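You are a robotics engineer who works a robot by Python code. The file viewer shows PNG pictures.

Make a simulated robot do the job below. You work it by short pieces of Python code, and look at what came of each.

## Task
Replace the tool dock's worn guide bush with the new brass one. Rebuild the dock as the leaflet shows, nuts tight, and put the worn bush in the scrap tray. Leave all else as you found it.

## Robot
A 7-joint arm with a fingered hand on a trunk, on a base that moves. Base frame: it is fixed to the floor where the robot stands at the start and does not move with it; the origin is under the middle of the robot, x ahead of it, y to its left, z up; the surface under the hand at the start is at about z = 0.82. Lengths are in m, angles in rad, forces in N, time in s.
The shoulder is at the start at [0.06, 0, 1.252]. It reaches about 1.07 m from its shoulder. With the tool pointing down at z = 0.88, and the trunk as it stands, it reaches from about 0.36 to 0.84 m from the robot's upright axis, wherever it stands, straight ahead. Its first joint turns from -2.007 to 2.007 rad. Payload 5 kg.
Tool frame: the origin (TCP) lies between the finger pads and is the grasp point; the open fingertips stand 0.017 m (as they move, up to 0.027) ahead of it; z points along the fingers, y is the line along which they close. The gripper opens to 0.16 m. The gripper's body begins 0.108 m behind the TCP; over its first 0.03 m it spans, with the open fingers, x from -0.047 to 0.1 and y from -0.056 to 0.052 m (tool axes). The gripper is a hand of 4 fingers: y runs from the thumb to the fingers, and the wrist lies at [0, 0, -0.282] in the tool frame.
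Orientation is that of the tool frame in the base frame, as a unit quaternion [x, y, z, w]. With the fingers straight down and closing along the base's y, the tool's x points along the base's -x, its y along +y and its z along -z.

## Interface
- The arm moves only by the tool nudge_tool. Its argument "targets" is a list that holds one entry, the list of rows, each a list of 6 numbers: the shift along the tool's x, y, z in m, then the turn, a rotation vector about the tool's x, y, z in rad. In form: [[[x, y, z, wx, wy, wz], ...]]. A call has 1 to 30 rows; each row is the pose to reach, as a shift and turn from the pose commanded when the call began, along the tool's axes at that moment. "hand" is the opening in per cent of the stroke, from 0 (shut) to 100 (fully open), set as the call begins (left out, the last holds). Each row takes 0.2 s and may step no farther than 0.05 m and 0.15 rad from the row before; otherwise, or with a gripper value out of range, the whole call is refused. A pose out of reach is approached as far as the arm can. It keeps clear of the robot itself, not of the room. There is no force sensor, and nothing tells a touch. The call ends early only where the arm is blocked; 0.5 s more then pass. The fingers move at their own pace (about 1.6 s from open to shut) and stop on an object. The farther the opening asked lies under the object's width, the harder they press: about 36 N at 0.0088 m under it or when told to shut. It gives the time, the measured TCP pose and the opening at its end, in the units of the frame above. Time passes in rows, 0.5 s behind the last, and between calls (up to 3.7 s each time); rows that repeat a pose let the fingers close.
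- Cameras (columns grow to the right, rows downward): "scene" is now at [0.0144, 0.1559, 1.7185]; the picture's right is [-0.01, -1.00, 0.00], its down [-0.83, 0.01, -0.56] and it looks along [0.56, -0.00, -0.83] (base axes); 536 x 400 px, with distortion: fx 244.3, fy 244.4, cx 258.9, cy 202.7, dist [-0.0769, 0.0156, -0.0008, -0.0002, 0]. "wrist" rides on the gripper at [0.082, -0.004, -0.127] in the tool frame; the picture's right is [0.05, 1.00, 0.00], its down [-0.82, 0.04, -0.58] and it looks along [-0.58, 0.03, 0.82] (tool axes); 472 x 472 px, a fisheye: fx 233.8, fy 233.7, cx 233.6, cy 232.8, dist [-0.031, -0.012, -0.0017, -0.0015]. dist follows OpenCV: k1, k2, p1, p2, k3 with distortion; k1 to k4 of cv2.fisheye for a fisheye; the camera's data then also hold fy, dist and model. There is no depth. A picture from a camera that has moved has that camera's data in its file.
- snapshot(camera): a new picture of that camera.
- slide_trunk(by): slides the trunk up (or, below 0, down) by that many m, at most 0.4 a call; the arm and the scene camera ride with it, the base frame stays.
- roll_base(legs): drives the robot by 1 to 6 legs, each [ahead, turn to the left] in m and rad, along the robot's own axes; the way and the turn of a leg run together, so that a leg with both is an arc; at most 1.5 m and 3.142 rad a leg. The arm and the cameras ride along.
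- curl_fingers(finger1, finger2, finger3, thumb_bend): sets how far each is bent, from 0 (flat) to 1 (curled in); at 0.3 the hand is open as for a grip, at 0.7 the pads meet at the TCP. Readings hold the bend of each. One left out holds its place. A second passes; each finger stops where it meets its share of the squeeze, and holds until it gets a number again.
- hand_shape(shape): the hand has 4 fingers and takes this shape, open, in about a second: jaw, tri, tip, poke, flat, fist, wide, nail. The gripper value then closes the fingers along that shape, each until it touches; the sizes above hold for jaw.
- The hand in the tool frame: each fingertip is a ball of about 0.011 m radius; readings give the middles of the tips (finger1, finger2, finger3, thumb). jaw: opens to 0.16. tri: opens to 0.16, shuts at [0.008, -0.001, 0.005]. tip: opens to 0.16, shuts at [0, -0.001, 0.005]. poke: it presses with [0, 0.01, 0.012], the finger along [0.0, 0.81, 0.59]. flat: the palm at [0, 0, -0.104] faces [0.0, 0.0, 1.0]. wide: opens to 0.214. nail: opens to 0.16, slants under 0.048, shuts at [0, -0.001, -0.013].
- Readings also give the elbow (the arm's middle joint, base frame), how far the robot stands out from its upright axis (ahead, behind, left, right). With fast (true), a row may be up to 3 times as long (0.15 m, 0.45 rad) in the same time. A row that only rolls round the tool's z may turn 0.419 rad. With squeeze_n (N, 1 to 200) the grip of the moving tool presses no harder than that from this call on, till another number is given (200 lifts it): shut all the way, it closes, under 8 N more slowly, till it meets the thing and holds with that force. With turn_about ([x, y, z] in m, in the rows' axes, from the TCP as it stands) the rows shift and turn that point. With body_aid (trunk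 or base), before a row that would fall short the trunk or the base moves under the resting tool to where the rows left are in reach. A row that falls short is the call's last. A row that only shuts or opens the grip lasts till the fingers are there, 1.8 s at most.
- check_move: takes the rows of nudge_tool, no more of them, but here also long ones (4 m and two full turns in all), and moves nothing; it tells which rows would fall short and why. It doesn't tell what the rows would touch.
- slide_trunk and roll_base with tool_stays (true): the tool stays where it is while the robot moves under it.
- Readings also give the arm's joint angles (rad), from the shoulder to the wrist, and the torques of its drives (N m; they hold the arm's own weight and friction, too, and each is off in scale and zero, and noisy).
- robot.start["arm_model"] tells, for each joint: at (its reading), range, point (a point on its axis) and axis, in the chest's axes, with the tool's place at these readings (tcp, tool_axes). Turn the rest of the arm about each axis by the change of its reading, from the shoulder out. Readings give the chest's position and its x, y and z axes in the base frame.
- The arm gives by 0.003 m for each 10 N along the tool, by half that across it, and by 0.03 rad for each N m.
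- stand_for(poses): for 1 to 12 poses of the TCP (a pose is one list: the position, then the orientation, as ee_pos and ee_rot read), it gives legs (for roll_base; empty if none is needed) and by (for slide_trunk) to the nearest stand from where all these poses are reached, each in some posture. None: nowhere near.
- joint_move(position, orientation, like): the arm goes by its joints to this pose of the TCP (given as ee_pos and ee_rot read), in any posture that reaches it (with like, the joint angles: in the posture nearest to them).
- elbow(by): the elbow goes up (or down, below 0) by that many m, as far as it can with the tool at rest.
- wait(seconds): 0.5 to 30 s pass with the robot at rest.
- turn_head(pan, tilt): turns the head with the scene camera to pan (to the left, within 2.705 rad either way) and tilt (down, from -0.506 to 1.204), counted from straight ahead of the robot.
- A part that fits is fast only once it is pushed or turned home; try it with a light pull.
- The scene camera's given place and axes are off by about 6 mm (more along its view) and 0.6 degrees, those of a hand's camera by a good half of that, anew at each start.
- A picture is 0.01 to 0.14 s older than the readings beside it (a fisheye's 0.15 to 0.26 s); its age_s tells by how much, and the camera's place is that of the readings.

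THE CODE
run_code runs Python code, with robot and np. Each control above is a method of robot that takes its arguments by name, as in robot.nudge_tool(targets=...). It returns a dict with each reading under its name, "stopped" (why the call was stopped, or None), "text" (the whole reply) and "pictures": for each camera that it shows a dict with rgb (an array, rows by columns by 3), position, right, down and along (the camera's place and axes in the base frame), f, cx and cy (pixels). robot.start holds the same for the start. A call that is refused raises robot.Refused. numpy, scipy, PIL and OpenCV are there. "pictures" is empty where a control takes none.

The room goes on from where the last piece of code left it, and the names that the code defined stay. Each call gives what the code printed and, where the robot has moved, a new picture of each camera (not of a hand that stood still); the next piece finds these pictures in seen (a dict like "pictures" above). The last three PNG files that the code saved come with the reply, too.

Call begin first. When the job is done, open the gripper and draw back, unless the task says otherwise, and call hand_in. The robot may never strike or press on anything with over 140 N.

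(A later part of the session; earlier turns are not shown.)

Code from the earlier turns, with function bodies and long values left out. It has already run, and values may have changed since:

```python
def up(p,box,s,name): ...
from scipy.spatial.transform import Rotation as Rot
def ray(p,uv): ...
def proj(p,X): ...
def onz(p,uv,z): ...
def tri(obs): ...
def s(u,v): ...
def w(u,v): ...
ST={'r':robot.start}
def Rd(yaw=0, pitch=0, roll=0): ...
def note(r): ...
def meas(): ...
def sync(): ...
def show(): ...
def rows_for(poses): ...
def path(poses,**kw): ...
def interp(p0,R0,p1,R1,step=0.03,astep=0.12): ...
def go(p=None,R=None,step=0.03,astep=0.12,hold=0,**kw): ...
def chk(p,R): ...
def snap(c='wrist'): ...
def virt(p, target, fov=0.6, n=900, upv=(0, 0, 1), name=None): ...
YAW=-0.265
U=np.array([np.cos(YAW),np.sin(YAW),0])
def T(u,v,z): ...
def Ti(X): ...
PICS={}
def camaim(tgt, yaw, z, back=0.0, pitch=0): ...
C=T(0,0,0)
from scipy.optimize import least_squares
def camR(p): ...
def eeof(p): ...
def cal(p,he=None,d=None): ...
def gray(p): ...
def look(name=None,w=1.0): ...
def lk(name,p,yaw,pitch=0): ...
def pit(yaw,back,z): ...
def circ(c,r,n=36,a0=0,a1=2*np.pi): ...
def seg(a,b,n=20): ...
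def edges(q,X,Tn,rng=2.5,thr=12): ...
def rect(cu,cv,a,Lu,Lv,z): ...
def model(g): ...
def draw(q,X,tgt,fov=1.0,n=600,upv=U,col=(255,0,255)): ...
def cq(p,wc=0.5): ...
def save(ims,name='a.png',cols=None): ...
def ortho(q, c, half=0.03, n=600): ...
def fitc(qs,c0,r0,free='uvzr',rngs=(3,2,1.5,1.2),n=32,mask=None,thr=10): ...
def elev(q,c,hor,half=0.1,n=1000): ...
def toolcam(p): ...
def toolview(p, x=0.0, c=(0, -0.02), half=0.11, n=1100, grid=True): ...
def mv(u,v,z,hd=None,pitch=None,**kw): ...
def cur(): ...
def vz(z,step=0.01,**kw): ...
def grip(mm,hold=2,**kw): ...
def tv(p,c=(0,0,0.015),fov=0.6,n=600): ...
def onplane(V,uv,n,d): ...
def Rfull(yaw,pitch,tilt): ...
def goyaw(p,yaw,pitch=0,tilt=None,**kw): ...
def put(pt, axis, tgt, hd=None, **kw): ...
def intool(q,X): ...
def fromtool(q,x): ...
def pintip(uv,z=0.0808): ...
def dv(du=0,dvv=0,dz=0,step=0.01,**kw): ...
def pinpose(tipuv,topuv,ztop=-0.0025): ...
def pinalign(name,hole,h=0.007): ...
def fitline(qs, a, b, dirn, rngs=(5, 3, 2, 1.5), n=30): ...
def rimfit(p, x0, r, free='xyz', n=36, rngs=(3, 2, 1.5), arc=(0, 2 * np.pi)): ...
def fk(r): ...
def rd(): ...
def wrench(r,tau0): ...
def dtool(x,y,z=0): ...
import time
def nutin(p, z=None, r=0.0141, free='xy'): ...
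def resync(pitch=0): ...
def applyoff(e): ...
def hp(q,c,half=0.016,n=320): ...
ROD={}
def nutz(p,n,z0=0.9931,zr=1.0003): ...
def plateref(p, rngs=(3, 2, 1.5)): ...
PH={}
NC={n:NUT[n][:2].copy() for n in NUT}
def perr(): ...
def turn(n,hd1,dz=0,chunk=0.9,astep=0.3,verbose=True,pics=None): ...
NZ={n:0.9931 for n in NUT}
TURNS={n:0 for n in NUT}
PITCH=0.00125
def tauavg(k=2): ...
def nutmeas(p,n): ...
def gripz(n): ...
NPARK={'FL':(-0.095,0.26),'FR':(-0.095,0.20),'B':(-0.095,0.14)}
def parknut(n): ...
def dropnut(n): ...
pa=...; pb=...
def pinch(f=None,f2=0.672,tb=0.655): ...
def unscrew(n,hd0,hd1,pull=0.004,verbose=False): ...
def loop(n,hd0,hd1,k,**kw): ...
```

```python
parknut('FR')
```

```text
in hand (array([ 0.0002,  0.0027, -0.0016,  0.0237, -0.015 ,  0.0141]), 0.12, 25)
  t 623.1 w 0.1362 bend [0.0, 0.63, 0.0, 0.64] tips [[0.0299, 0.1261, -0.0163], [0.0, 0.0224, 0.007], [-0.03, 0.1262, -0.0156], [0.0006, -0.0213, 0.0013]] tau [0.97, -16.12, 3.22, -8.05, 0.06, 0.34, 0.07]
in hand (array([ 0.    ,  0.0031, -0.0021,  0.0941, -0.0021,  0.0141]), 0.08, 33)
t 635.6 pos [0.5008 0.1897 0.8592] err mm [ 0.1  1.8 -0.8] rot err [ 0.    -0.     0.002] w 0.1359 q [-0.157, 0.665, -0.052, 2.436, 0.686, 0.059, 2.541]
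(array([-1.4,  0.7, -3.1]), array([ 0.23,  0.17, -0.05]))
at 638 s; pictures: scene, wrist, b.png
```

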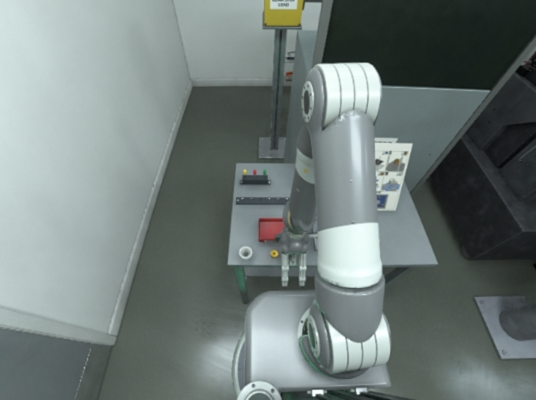

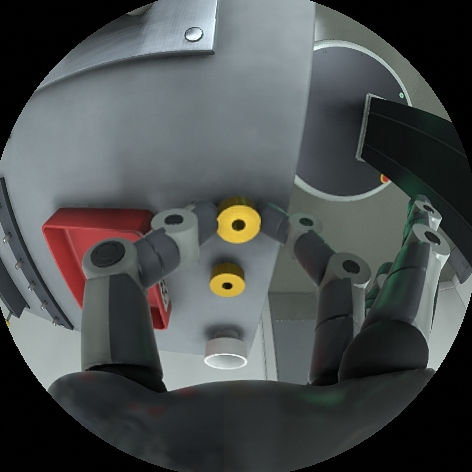

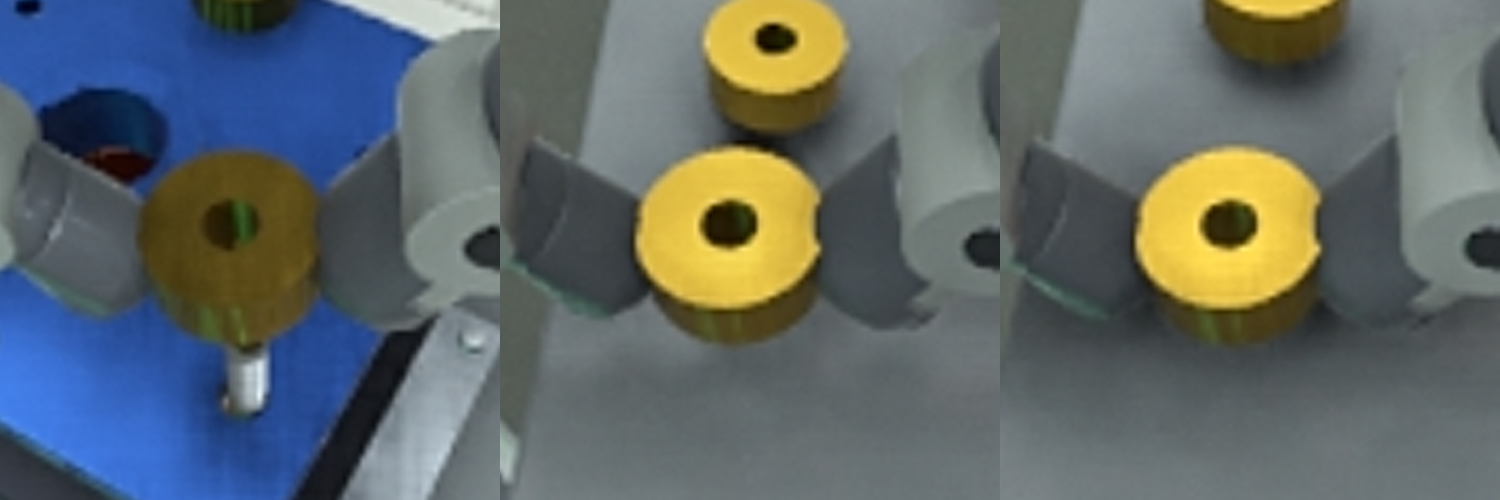

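```python
pa,pb=dropnut('FR'); save([tv(x,(0,0,0.005),0.6,450)['rgb'] for x in [pa,pb]],'a.png')
mv(*NC['B'],1.04,-4.71); show()
loop('B',-5.35,-2.3,3,verbose=True)
```

```text
parked (array([-0.095 ,  0.1994,  0.8385,  0.0141]), 0.23, 64)
t 645.8 pos [ 0.595  -0.0455  1.0407] err mm [-0.6  1.3  0.7] rot err [0.004 0.001 0.002] w 0.0357 q [-0.171, 0.543, -0.625, 1.925, 0.18, 0.948, 2.196]
   hd -4.33 err [-0.4  0.3 -0.1] tau [-0.1, 0.23, 0.06] yf 0.0214 yt -0.0242 b 0.0 0.0 j7 1.874
   hd -3.32 err [-0.8  0.3 -0.7] tau [0.4, -0.43, 0.12] yf 0.0214 yt -0.0254 b 0.0 0.0 j7 1.052
   hd -2.30 err [ 0.4  1.  -0.7] tau [0.26, 0.66, 0.1] yf 0.0187 yt -0.0242 b 0.0 0.0 j7 0.208
B turns 0.49 before: z 0.9926 lat -0.0001 model now 0.9937 w 0.0166 elbow [0.3704, 0.1028, 1.5639] j7 0.21
   hd -4.33 err [-0.9 -1.1  0.3] tau [-0.46, 0.41, -0.06] yf 0.0212 yt -0.0238 b 0.01 0.0 j7 1.904
   hd -3.32 err [-0.5  0.2 -1.4] tau [-0.57, -0.16, 0.1] yf 0.0212 yt -0.0238 b 0.01 0.0 j7 1.089
   hd -2.30 err [-0.2 -2.4  0. ] tau [-0.33, -0.66, -0.02] yf 0.0212 yt -0.0238 b 0.01 0.0 j7 0.239
B turns 0.97 before: z 0.9934 lat 0.0003 model now 0.9943 w 0.0226 elbow [0.3677, 0.1032, 1.5616] j7 0.24
   hd -4.33 err [-1.2 -1.6 -1. ] tau [-0.67, 0.55, 0.11] yf 0.0230 yt -0.0226 b 0.01 0.0 j7 1.958
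   hd -3.32 err [-0.2 -1.2  0.3] tau [-0.63, -0.24, 0.14] yf 0.0230 yt -0.0226 b 0.01 0.0 j7 1.11
   hd -2.30 err [ 0.1 -2.3  0. ] tau [-0.44, -0.68, 0.08] yf 0.0230 yt -0.0228 b 0.01 0.0 j7 0.255
B turns 1.46 before: z 0.9939 lat 0.0003 model now 0.9949 w 0.0232 elbow [0.3636, 0.0964, 1.5616] j7 0.26
wall 72.53004431724548
at 674 s; pictures: scene, wrist, a.png, b.png
```

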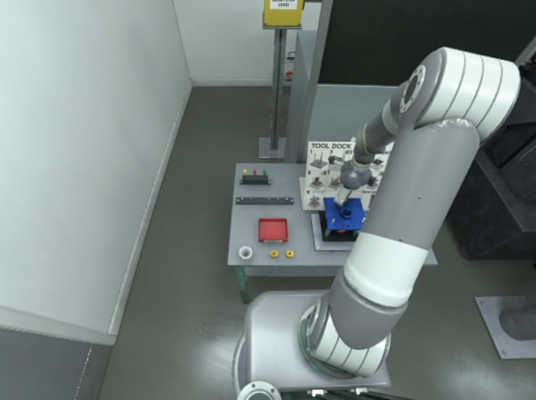

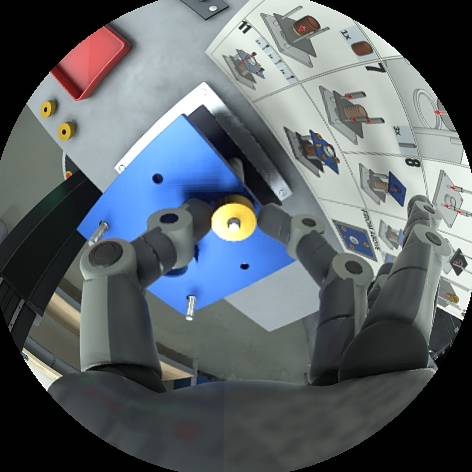

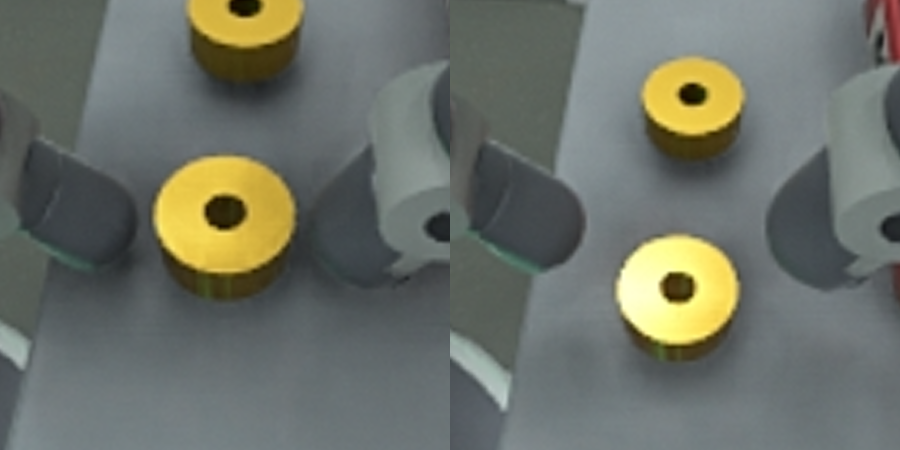

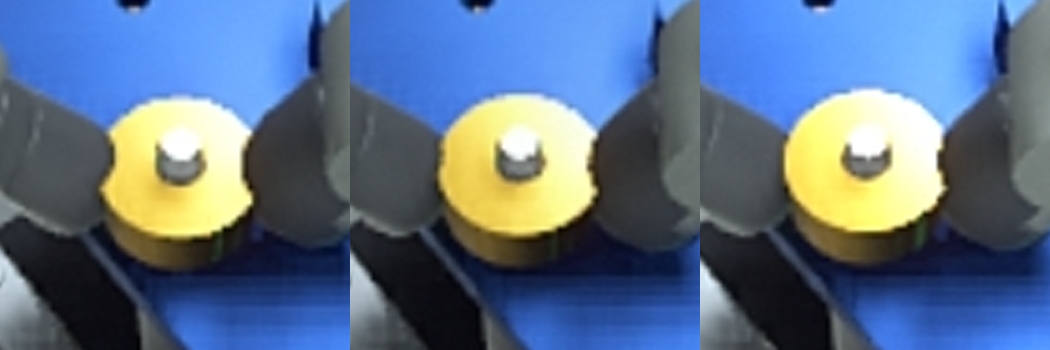

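```python
pinch.__defaults__=(None,0.663,0.652)
loop('B',-5.35,-2.3,8)
```

```text
B turns 1.94 before: z 0.9945 lat 0.0007 model now 0.9955 w 0.0235 elbow [0.3579, 0.0949, 1.5635] j7 0.27
B turns 2.43 before: z 0.9956 lat 0.0005 model now 0.9961 w 0.0231 elbow [0.36, 0.0916, 1.5631] j7 0.27
B turns 2.91 before: z 0.9945 lat 0.0003 model now 0.9967 w 0.0217 elbow [0.3651, 0.099, 1.5651] j7 0.26
B turns 3.40 before: z 0.9960 lat 0.0003 model now 0.9973 w 0.0229 elbow [0.364, 0.0956, 1.5624] j7 0.25
B turns 3.88 before: z 0.9970 lat 0.0004 model now 0.9980 w 0.0248 elbow [0.3623, 0.0942, 1.5633] j7 0.28 pull F [-1.2  0.9 -4.7] dz 0.0026 dn 0.0015
B turns 4.37 before: z 0.9986 lat 0.0003 model now 0.9986 w 0.0236 elbow [0.3625, 0.0946, 1.5644] j7 0.27 pull F [-0.9 -0.9  0.2] dz 0.0030 dn 0.0036
FREE?
wall 133.77798318862915
at 738 s; pictures: scene, wrist, b.png
```

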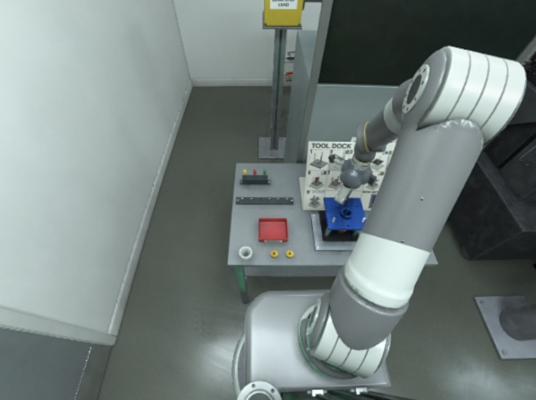

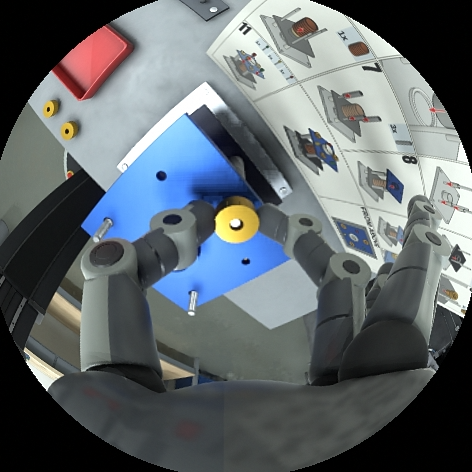

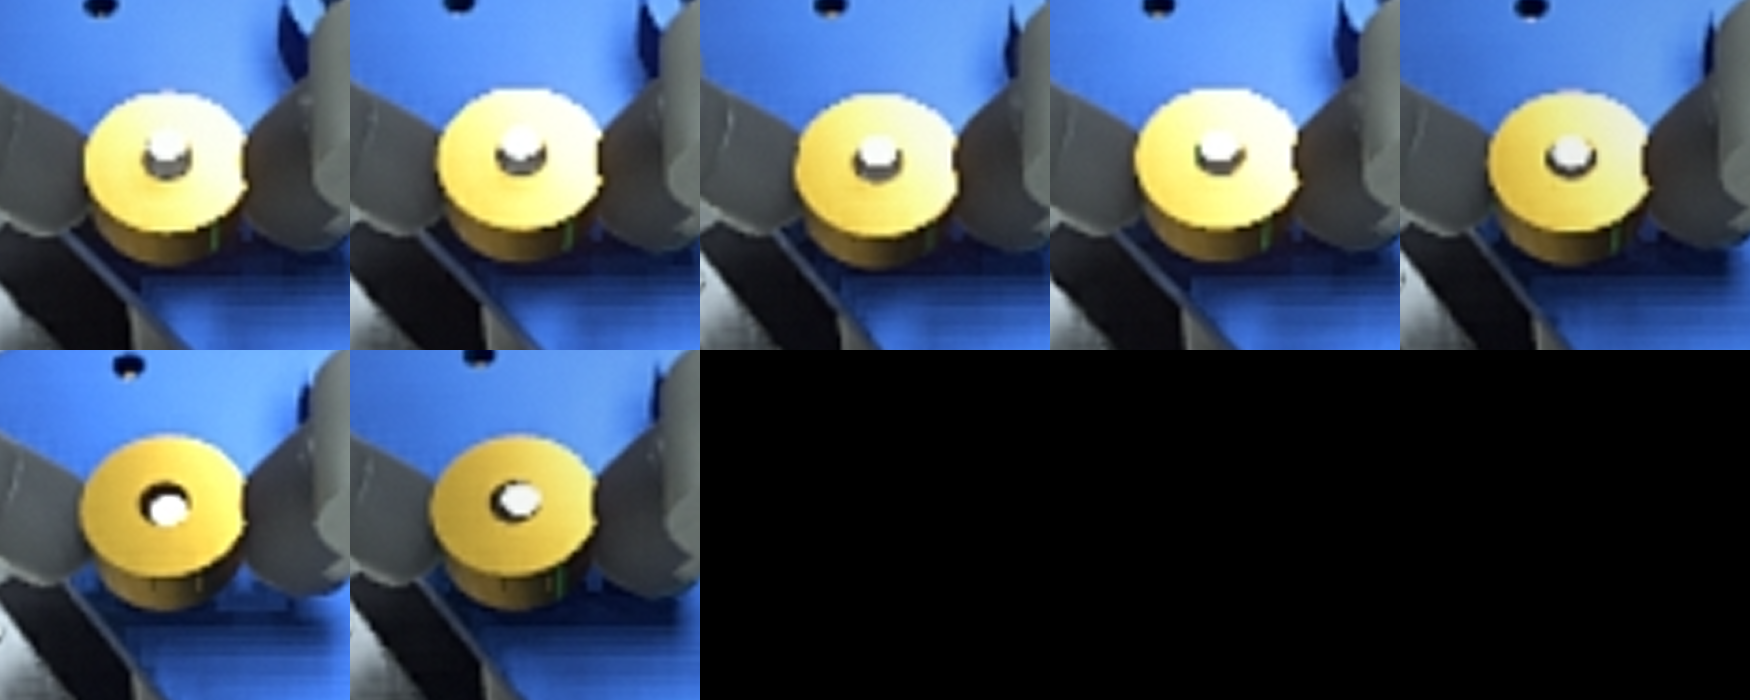

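```python
NPARK['B']=(-0.095,0.308)
parknut('B')
```

```text
in hand (array([ 0.0001,  0.0025, -0.0021,  0.0921,  0.0076,  0.0141]), 0.1, 33)
  t 740.6 w 0.1371 bend [0.0, 0.63, 0.0, 0.64] tips [[0.0301, 0.1256, -0.016], [0.0006, 0.0233, 0.0075], [-0.0302, 0.1262, -0.0159], [-0.0002, -0.0219, 0.0031]] tau [-0.36, -21.23, 0.51, -9.01, 0.02, 0.04, 0.07]
in hand (array([-0.0006,  0.0028, -0.0012,  0.0911, -0.0143,  0.0141]), 0.1, 35)
t 748.8 pos [0.5283 0.2918 0.8594] err mm [-0.7 -0.3 -0.6] rot err [-0.004  0.005  0.004] w 0.1368 q [-0.824, 0.738, -0.422, 2.354, 1.155, 0.34, 2.327]
(array([-0.4,  0.9, -4.5]), array([ 0.13,  0.18, -0.05]))
at 751 s; pictures: scene, wrist, b.png
```

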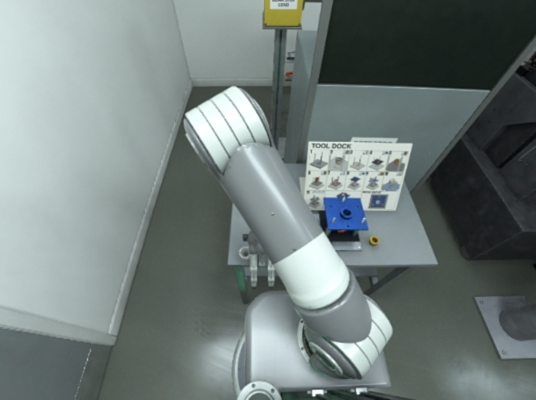

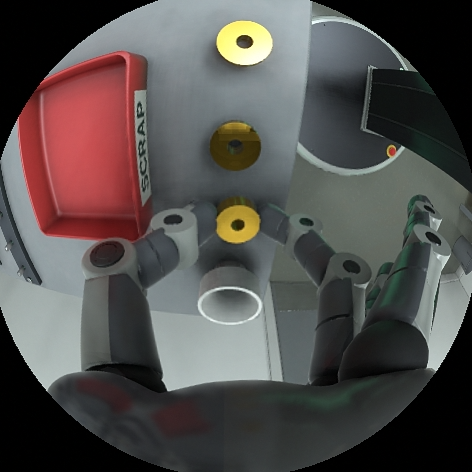

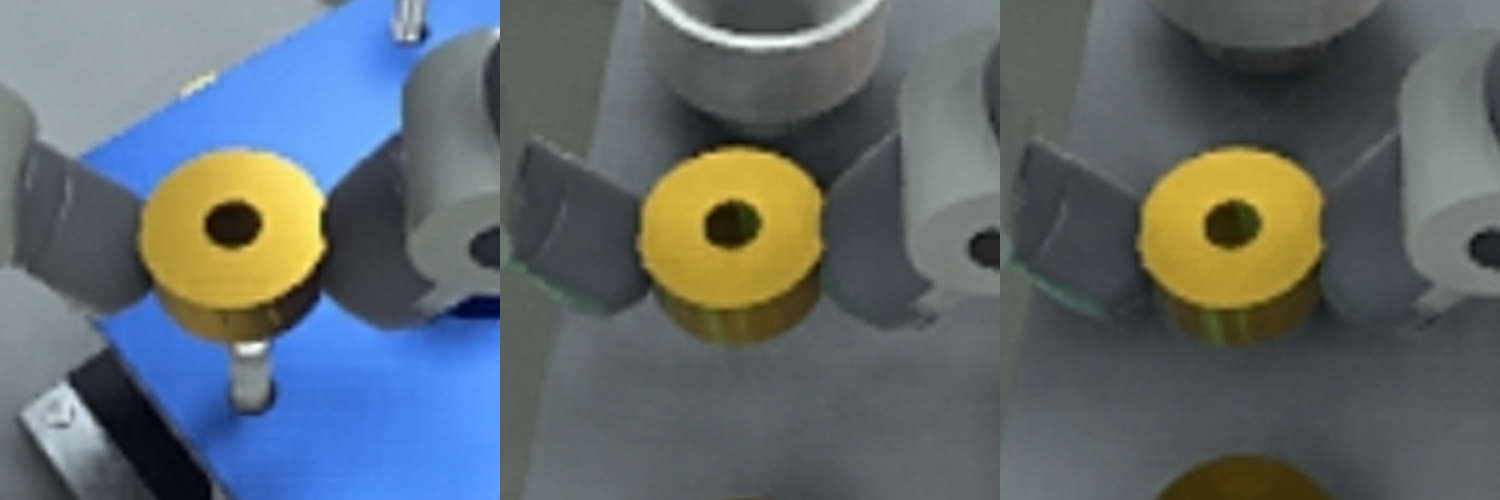

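```python
pa,pb=dropnut('B')
note(robot.hand_shape(shape='jaw')); go(hand=100,squeeze_n=200)
for i,hd in enumerate([-4.71,-3.14,-1.57,0]):
    lk('Q%d'%i,camaim(C,YAW+hd,1.035,0.07),YAW+hd)
show()
qs=[cq(PICS['Q%d'%i]) for i in range(4)]
print('bore bottom',fitc(qs,(-0.004,0,0.968),0.015,'z',rngs=(4,3,2)))
print('boss',fitc(qs,(-0.004,0,0.990),0.022),fitc(qs,(-0.004,0,0.990),0.015))
save([virt(q,T(0,0,0.975),1.0,800,upv=U)['rgb'] for q in qs],cols=2)
```

```text
parked (array([-0.0954,  0.3079,  0.8385,  0.0141]), 0.11, 42)
t 773.5 pos [ 0.5511 -0.0326  1.0342] err mm [-0.5  0.5 -0.8] rot err [-0.004  0.001 -0.002] w 0.1591 q [0.476, 0.386, 0.126, 2.073, -0.283, 0.794, -2.073]
bore bottom (array([-0.004,  0.   ,  0.966,  0.015]), 0.55, 74)
boss (array([-0.0044,  0.0001,  0.9913,  0.022 ]), 0.17, 70) (array([-0.0046, -0.    ,  0.9913,  0.0151]), 0.22, 127)
at 773 s; pictures: scene, wrist, a.png
```

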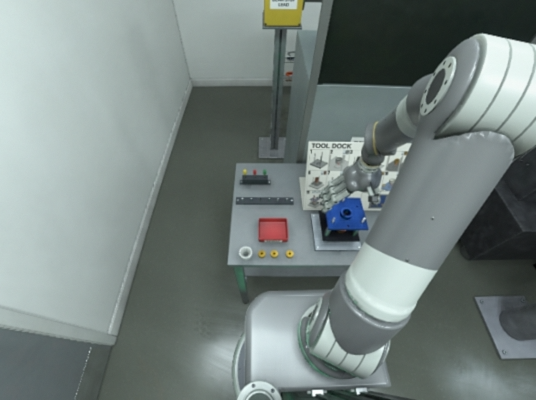

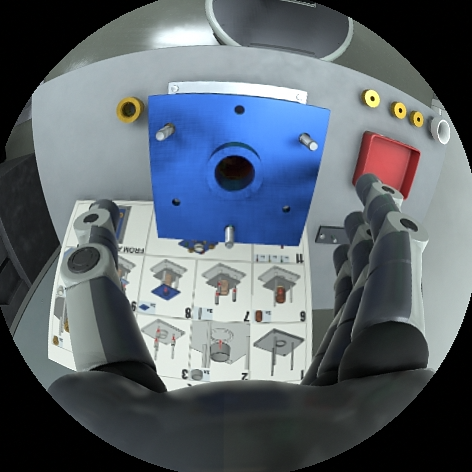

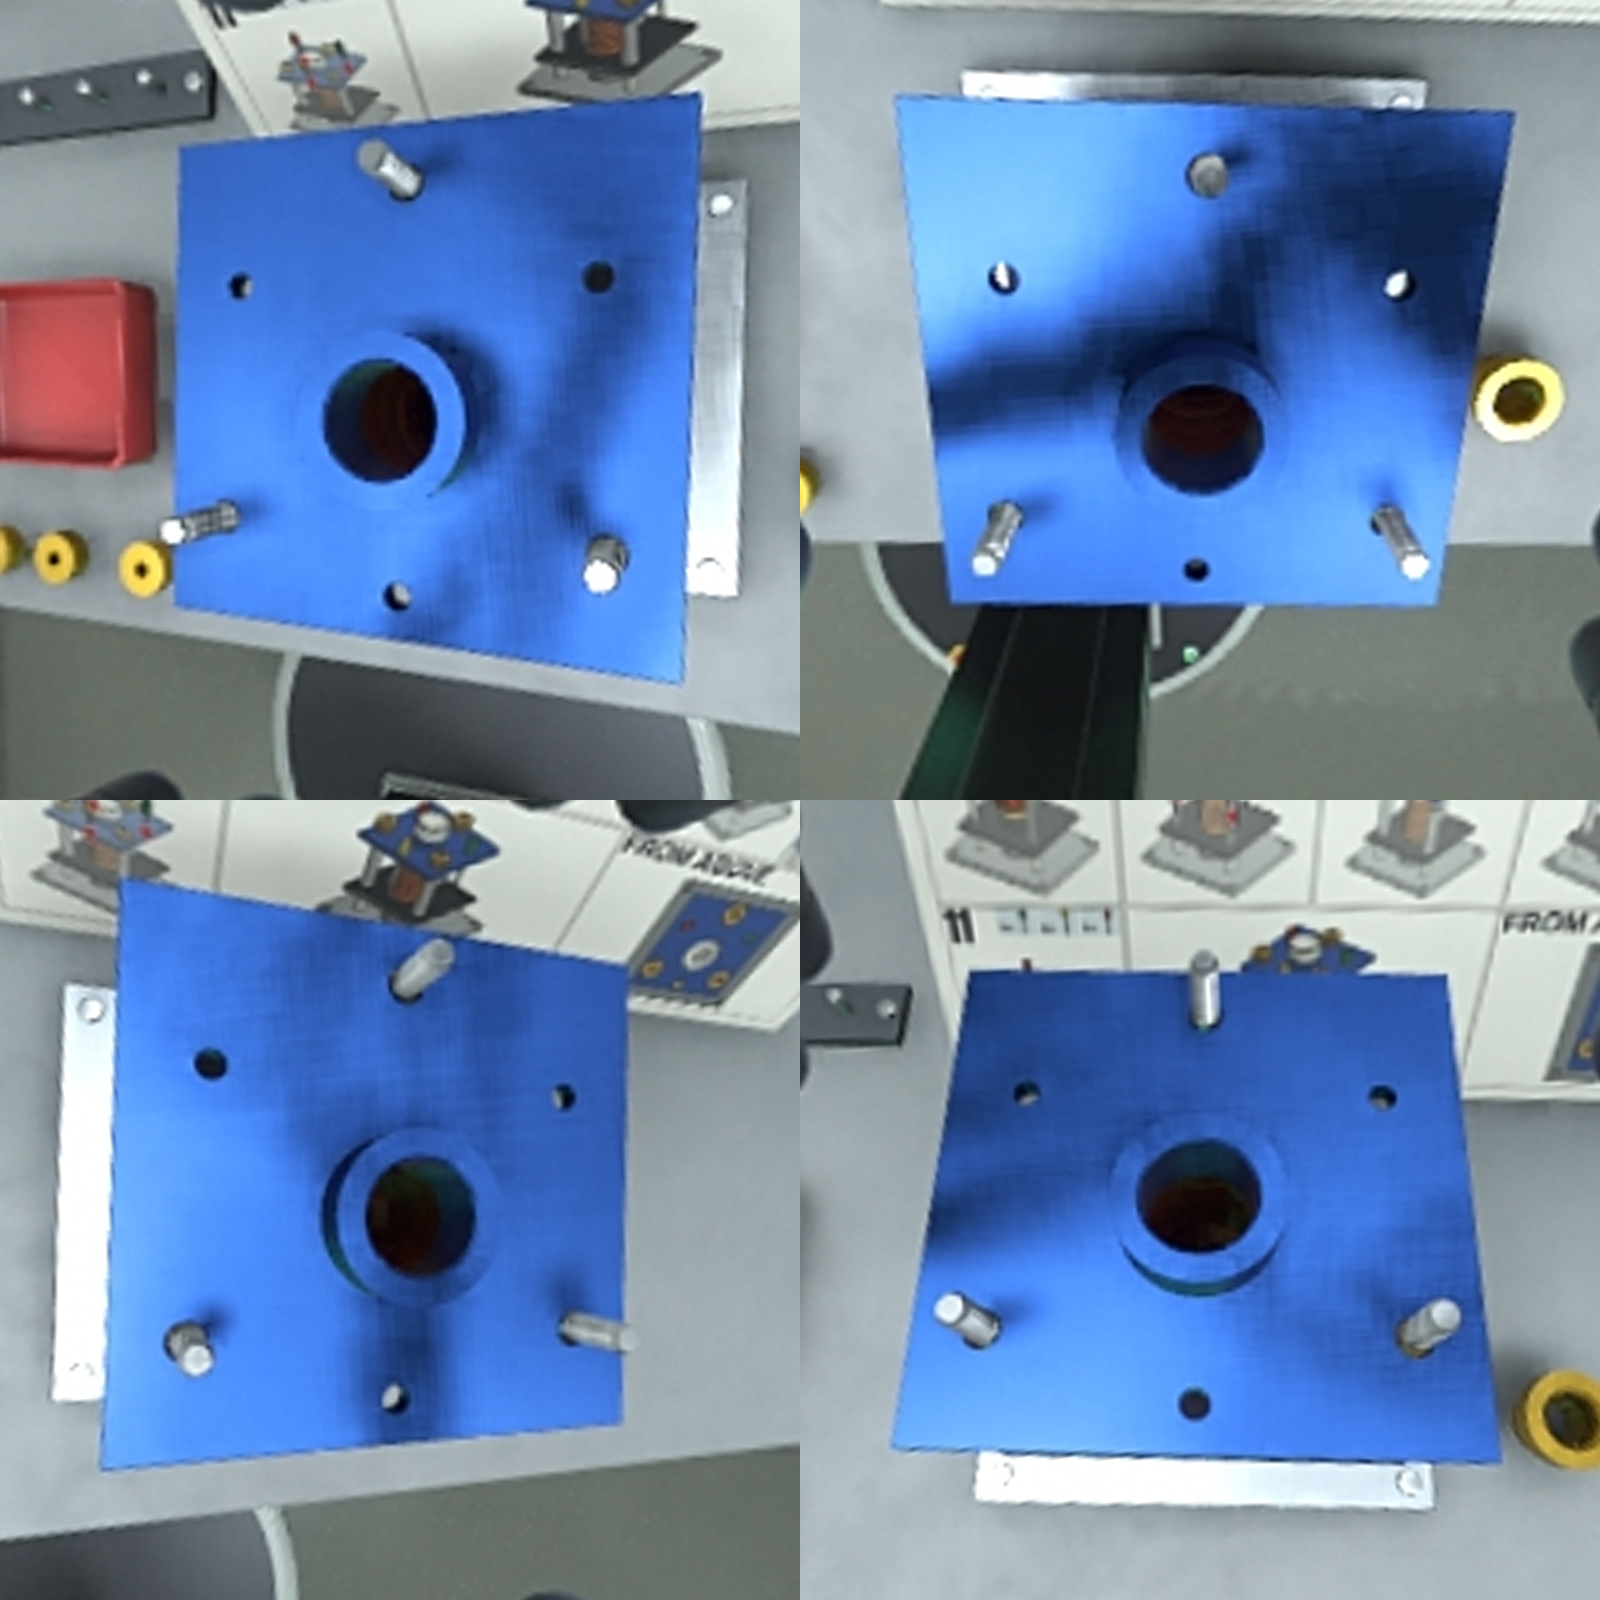

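```python
def platemodel(x,R=None,holes=True):
    # local plate frame: origin centre of top face; a=+u, b=+v, c=up
    L=[]; K=[np.array([sa*0.069,sb*0.072,0]) for sa,sb in [(1,1),(1,-1),(-1,-1),(-1,1)]]
    L+=[seg(K[i],K[(i+1)%4],24) for i in range(4)]
    for c,r,n in PLC:
        a=np.linspace(0,2*np.pi,n,endpoint=False); L.append((c+r*np.c_[np.cos(a),np.sin(a),0*a],np.c_[-np.sin(a),np.cos(a),0*a]))
    return np.vstack([l[0] for l in L]),np.vstack([l[1] for l in L])
x=np.array([0.005,-0.0007,-0.0182,0.1379,0.1439,0.9751])
for rng in (3,2,1.5):
    def m(x):
        K=rect(*x); L=[seg(K[i],K[(i+1)%4],24) for i in range(4)]; return np.vstack([l[0] for l in L]),np.vstack([l[1] for l in L])
    E=[edges(q,*m(x),rng) for q in qs]
    x=least_squares(lambda x:np.concatenate([((proj(q,m(x)[0][ok])-e[ok])*nn[ok]).sum(1) for q,(e,nn,ok) in zip(qs,E)]),x,loss='cauchy',f_scale=0.3,x_scale=0.001).x
print(x); PL0=x.copy()
def loc(uv): d=np.array(uv[:2])-x[:2]; ca,sa=np.cos(x[2]),np.sin(x[2]); return np.array([ca*d[0]+sa*d[1],-sa*d[0]+ca*d[1]])
for n in PH: f=fitc(qs,np.r_[PH[n],x[5]],0.0036,'uvr'); print(n,f,loc(f[0]))
for n in NC:
    f=fitc(qs,np.r_[NC[n],x[5]],0.0047,'uvr',rngs=(1.5,1.2)); g_=fitc(qs,ROD[n][:3],0.0028,rngs=(2,1.5,1.2),n=12); print(n,f,loc(f[0]),g_,loc(g_[0]))
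print(loc((-0.0045,0)))
mv(x[0],x[1],1.035,x[2]); grip(146,2); p=look('Q4',0.5); rd(); grip(160,1)
save(toolview(p,0.0,c=(0.0,-0.04),half=0.12))
save([ortho(q,T(*NC[n],x[5]),0.012,300) for n in NC for q in qs],'b.png',cols=4)
```

```text
[ 0.0043 -0.0002 -0.0242  0.1385  0.1445  0.9748]
yel (array([-0.0528,  0.0013,  0.9748,  0.0036]), 0.15, 127) [-0.0572  0.0001]
red (array([0.0328, 0.0492, 0.9748, 0.0037]), 0.16, 121) [0.0273 0.0501]
grn (array([ 0.0303, -0.051 ,  0.9748,  0.0037]), 0.17, 117) [ 0.0272 -0.0502]
B (array([ 0.0574, -0.0014,  0.9748,  0.0051]), 0.22, 86) [0.053  0.0001] (array([ 0.0583, -0.0014,  0.998 ,  0.0039]), 0.26, 44) [0.0539 0.0001]
FL (array([-0.0343,  0.0548,  0.9748,  0.0052]), 0.26, 107) [-0.0399  0.0541] (array([-0.0341,  0.0545,  1.    ,  0.0029]), 0.18, 48) [-0.0398  0.0538]
FR (array([-0.0369, -0.0535,  0.9748,  0.0052]), 0.23, 104) [-0.04   -0.0543] (array([-0.0361, -0.0538,  1.0001,  0.0031]), 0.18, 45) [-0.0391 -0.0546]
[-0.0088 -0.    ]
  t 776.2 w 0.1456 bend [0.34, 0.33, 0.34, 0.34] tips [[0.0299, 0.0831, 0.0067], [0.0001, 0.0842, 0.0056], [-0.0296, 0.0834, 0.0055], [0.0003, -0.0855, 0.0032]] tau [-1.16, -18.64, 0.35, -9.91, 0.18, 0.2, 0.07]
at 777 s; pictures: scene, wrist, a.png, b.png
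```

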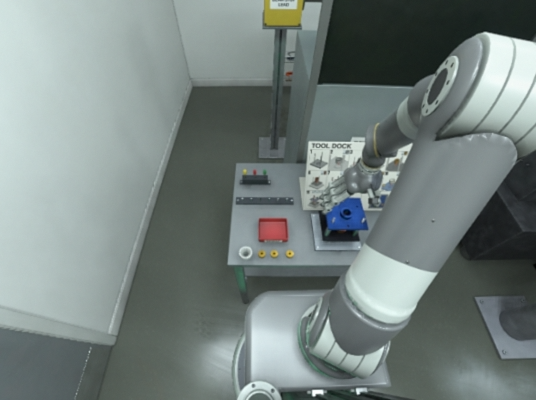

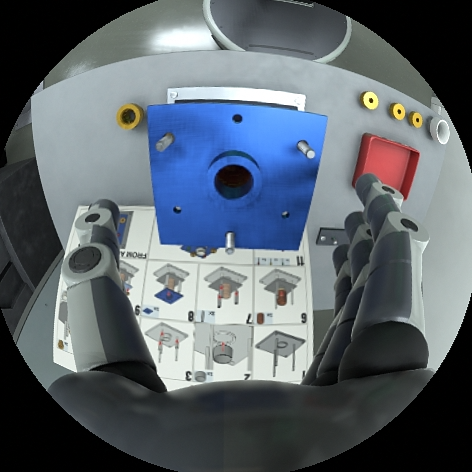

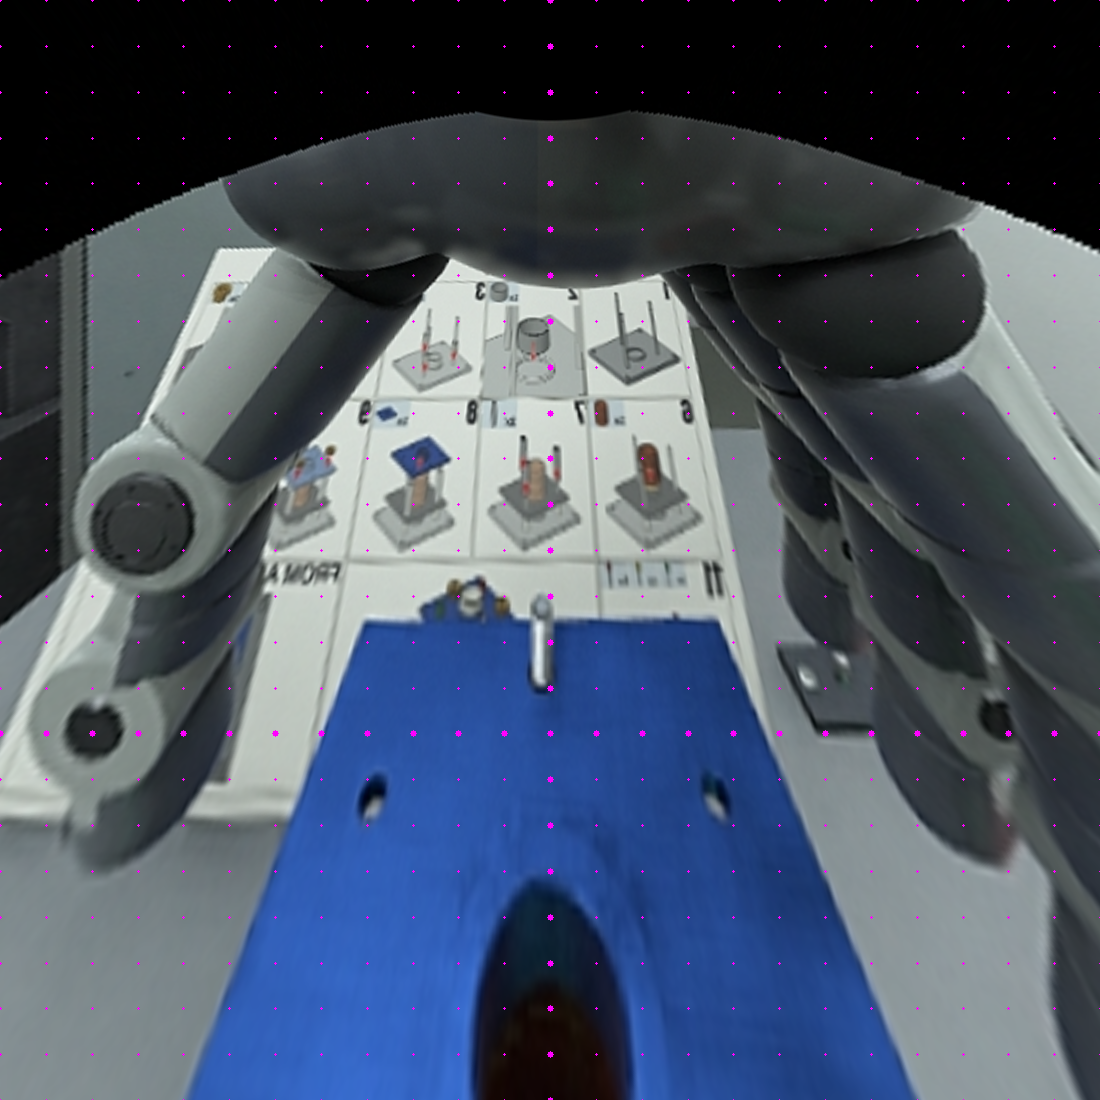

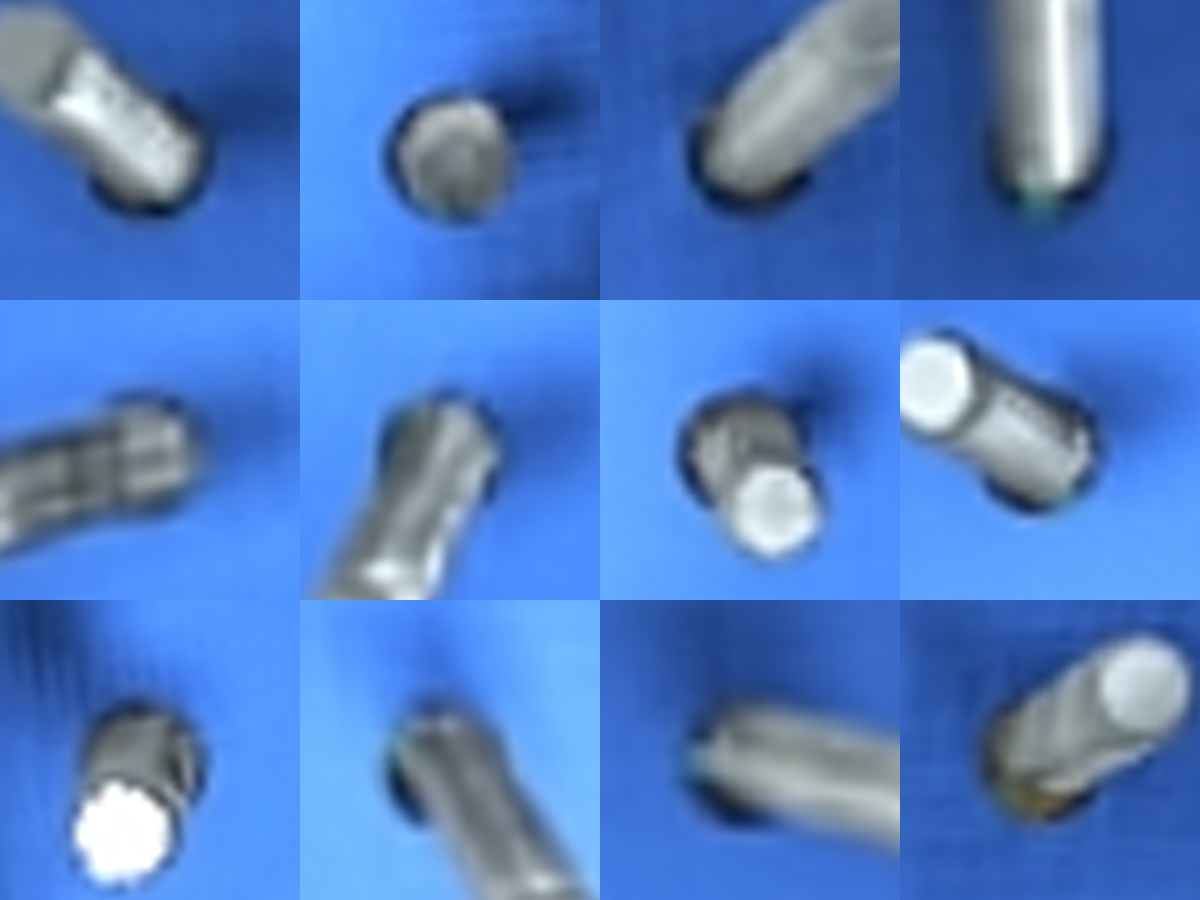

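```python
RH=np.array([[0.053,0.0],[-0.040,0.0542],[-0.040,-0.0542]])
PLC=[(np.array([-0.0572,0,0]),0.0036,14),(np.array([0.0273,0.0501,0]),0.0036,14),(np.array([0.0273,-0.0501,0]),0.0036,14),(np.array([-0.0088,0,0.0163]),0.0151,24)]+[(np.r_[h,0],0.0051,14) for h in RH]
def platemodel():
    L=[]; K=[np.array([sa*0.06925,sb*0.07225,0]) for sa,sb in [(1,1),(1,-1),(-1,-1),(-1,1)]]
    L+=[seg(K[i],K[(i+1)%4],24) for i in range(4)]
    for c,r,n in PLC:
        a=np.linspace(0,2*np.pi,n,endpoint=False); L.append((c+r*np.c_[np.cos(a),np.sin(a),0*a],np.c_[-np.sin(a),np.cos(a),0*a]))
    return np.vstack([l[0] for l in L]),np.vstack([l[1] for l in L])
PX,PT=platemodel(); RFLIP=Rot.from_quat([0,1,0,0])
def platefit(p,x0,rngs=(4,3,2,1.5),img=False):
    # plate pose in the tool frame: x = position, rotvec (after the flip)
    q=toolcam(p); x=np.array(x0,float)
    def m(x): R=Rot.from_rotvec(x[3:])*RFLIP; return x[:3]+R.apply(PX),R.apply(PT)
    for rng in rngs:
        e,nn,ok=edges(q,*m(x),rng)
        so=least_squares(lambda x:((proj(q,m(x)[0][ok])-e[ok])*nn[ok]).sum(1),x,loss='cauchy',f_scale=0.3,x_scale=0.001); x=so.x
    print('plate in tool',x,round(float(np.median(abs(so.fun))),2),len(so.fun))
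    return (x,draw(q,m(x)[0],(0.01,0,0),1.5,800,upv=(0,0,-1))) if img else x
vz(0.973,0.012); p0=look('P0',0.5); x0=platefit(p0,[0,0,-0.002,0,0,0]); t0=tauavg(2)
grip(0,3,squeeze_n=20); rd(); p1=look('P1',0.5); x1=platefit(p1,x0); print(perr())
dv(dz=0.006,step=0.002); p2=look('P2',0.5); x2=platefit(p2,x1); t1=tauavg(2); r=dict(ST['r']); r['joint torques']=t1; print(perr(),wrench(r,t0))
p3=look('P3',8); x3,im=platefit(p3,x2,img=True); rd(); save(im)
```

```text
plate in tool [-0.0004  0.0005 -0.0025 -0.0043 -0.0007  0.0037] 0.25 187
  t 782.0 w 0.1396 bend [0.36, 0.36, 0.36, 0.35] tips [[0.0297, 0.0792, 0.007], [0.0002, 0.0793, 0.0071], [-0.0308, 0.0791, 0.0075], [0.0002, -0.083, 0.0036]] tau [0.72, -20.19, -0.96, -8.0, -0.1, 0.11, -0.01]
plate in tool [-0.0005 -0.0008 -0.0027 -0.0042 -0.0018  0.002 ] 0.25 186
[ 0.1 -0.4  0.5]
plate in tool [-0.0005 -0.0008 -0.0024 -0.004   0.0011  0.0018] 0.23 187
[0.6 0.7 0.5] (array([ 0.4, -1. , -4.2]), array([-0.13, -0.05,  0.03]))
plate in tool [-0.0006 -0.0008 -0.0023 -0.0036 -0.      0.0024] 0.25 188
  t 792.9 w 0.1394 bend [0.36, 0.36, 0.36, 0.35] tips [[0.0297, 0.0792, 0.007], [0.0002, 0.0793, 0.0071], [-0.0308, 0.0791, 0.0075], [0.0002, -0.083, 0.0036]] tau [-0.73, -22.07, -0.11, -8.49, 0.01, 0.15, 0.09]
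at 793 s; pictures: scene, wrist, a.png
```

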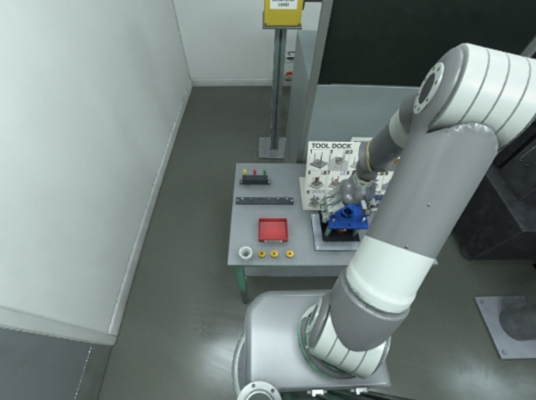

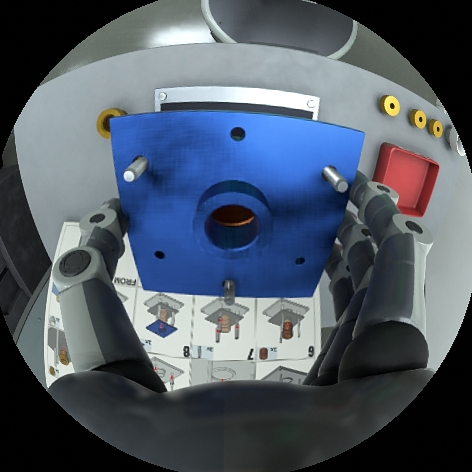

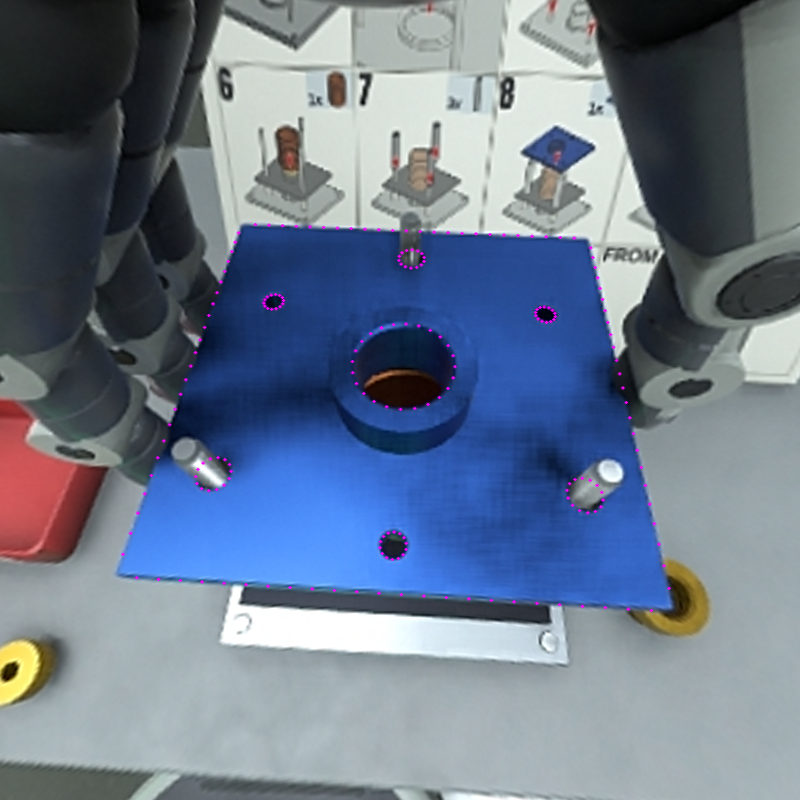

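```python
dv(0,0.0005); dv(dz=0.02,step=0.003); print(perr(),wrench(ST['r'],t1)); dv(dz=0.03,step=0.004); print(perr(),wrench(ST['r'],t1)); dv(dz=0.02); p=look('P4',0.5); x4,im=platefit(p,x3,img=True); save(im)
qs=[cq(PICS[k]) for k in ['F','f4','Q3','n0','r5','g5']]
x=np.array([0.012,0.259,0.0,0.105,0.125,0.840])
save([ortho(q,T(0.012,0.259,0.84),0.08,500) for q in qs],'b.png',cols=3)
```

```text
[1.1 0.6 0. ] (array([-0.5,  0.3, -0.4]), array([-0.03,  0.24, -0.08]))
[-0.7 -0.3 -1.1] (array([-2. , -0.7, -0.4]), array([-0.16,  0.35,  0.01]))
plate in tool [-0.0011 -0.0009 -0.002  -0.005   0.0081  0.0028] 0.24 194
at 798 s; pictures: scene, wrist, a.png, b.png
```

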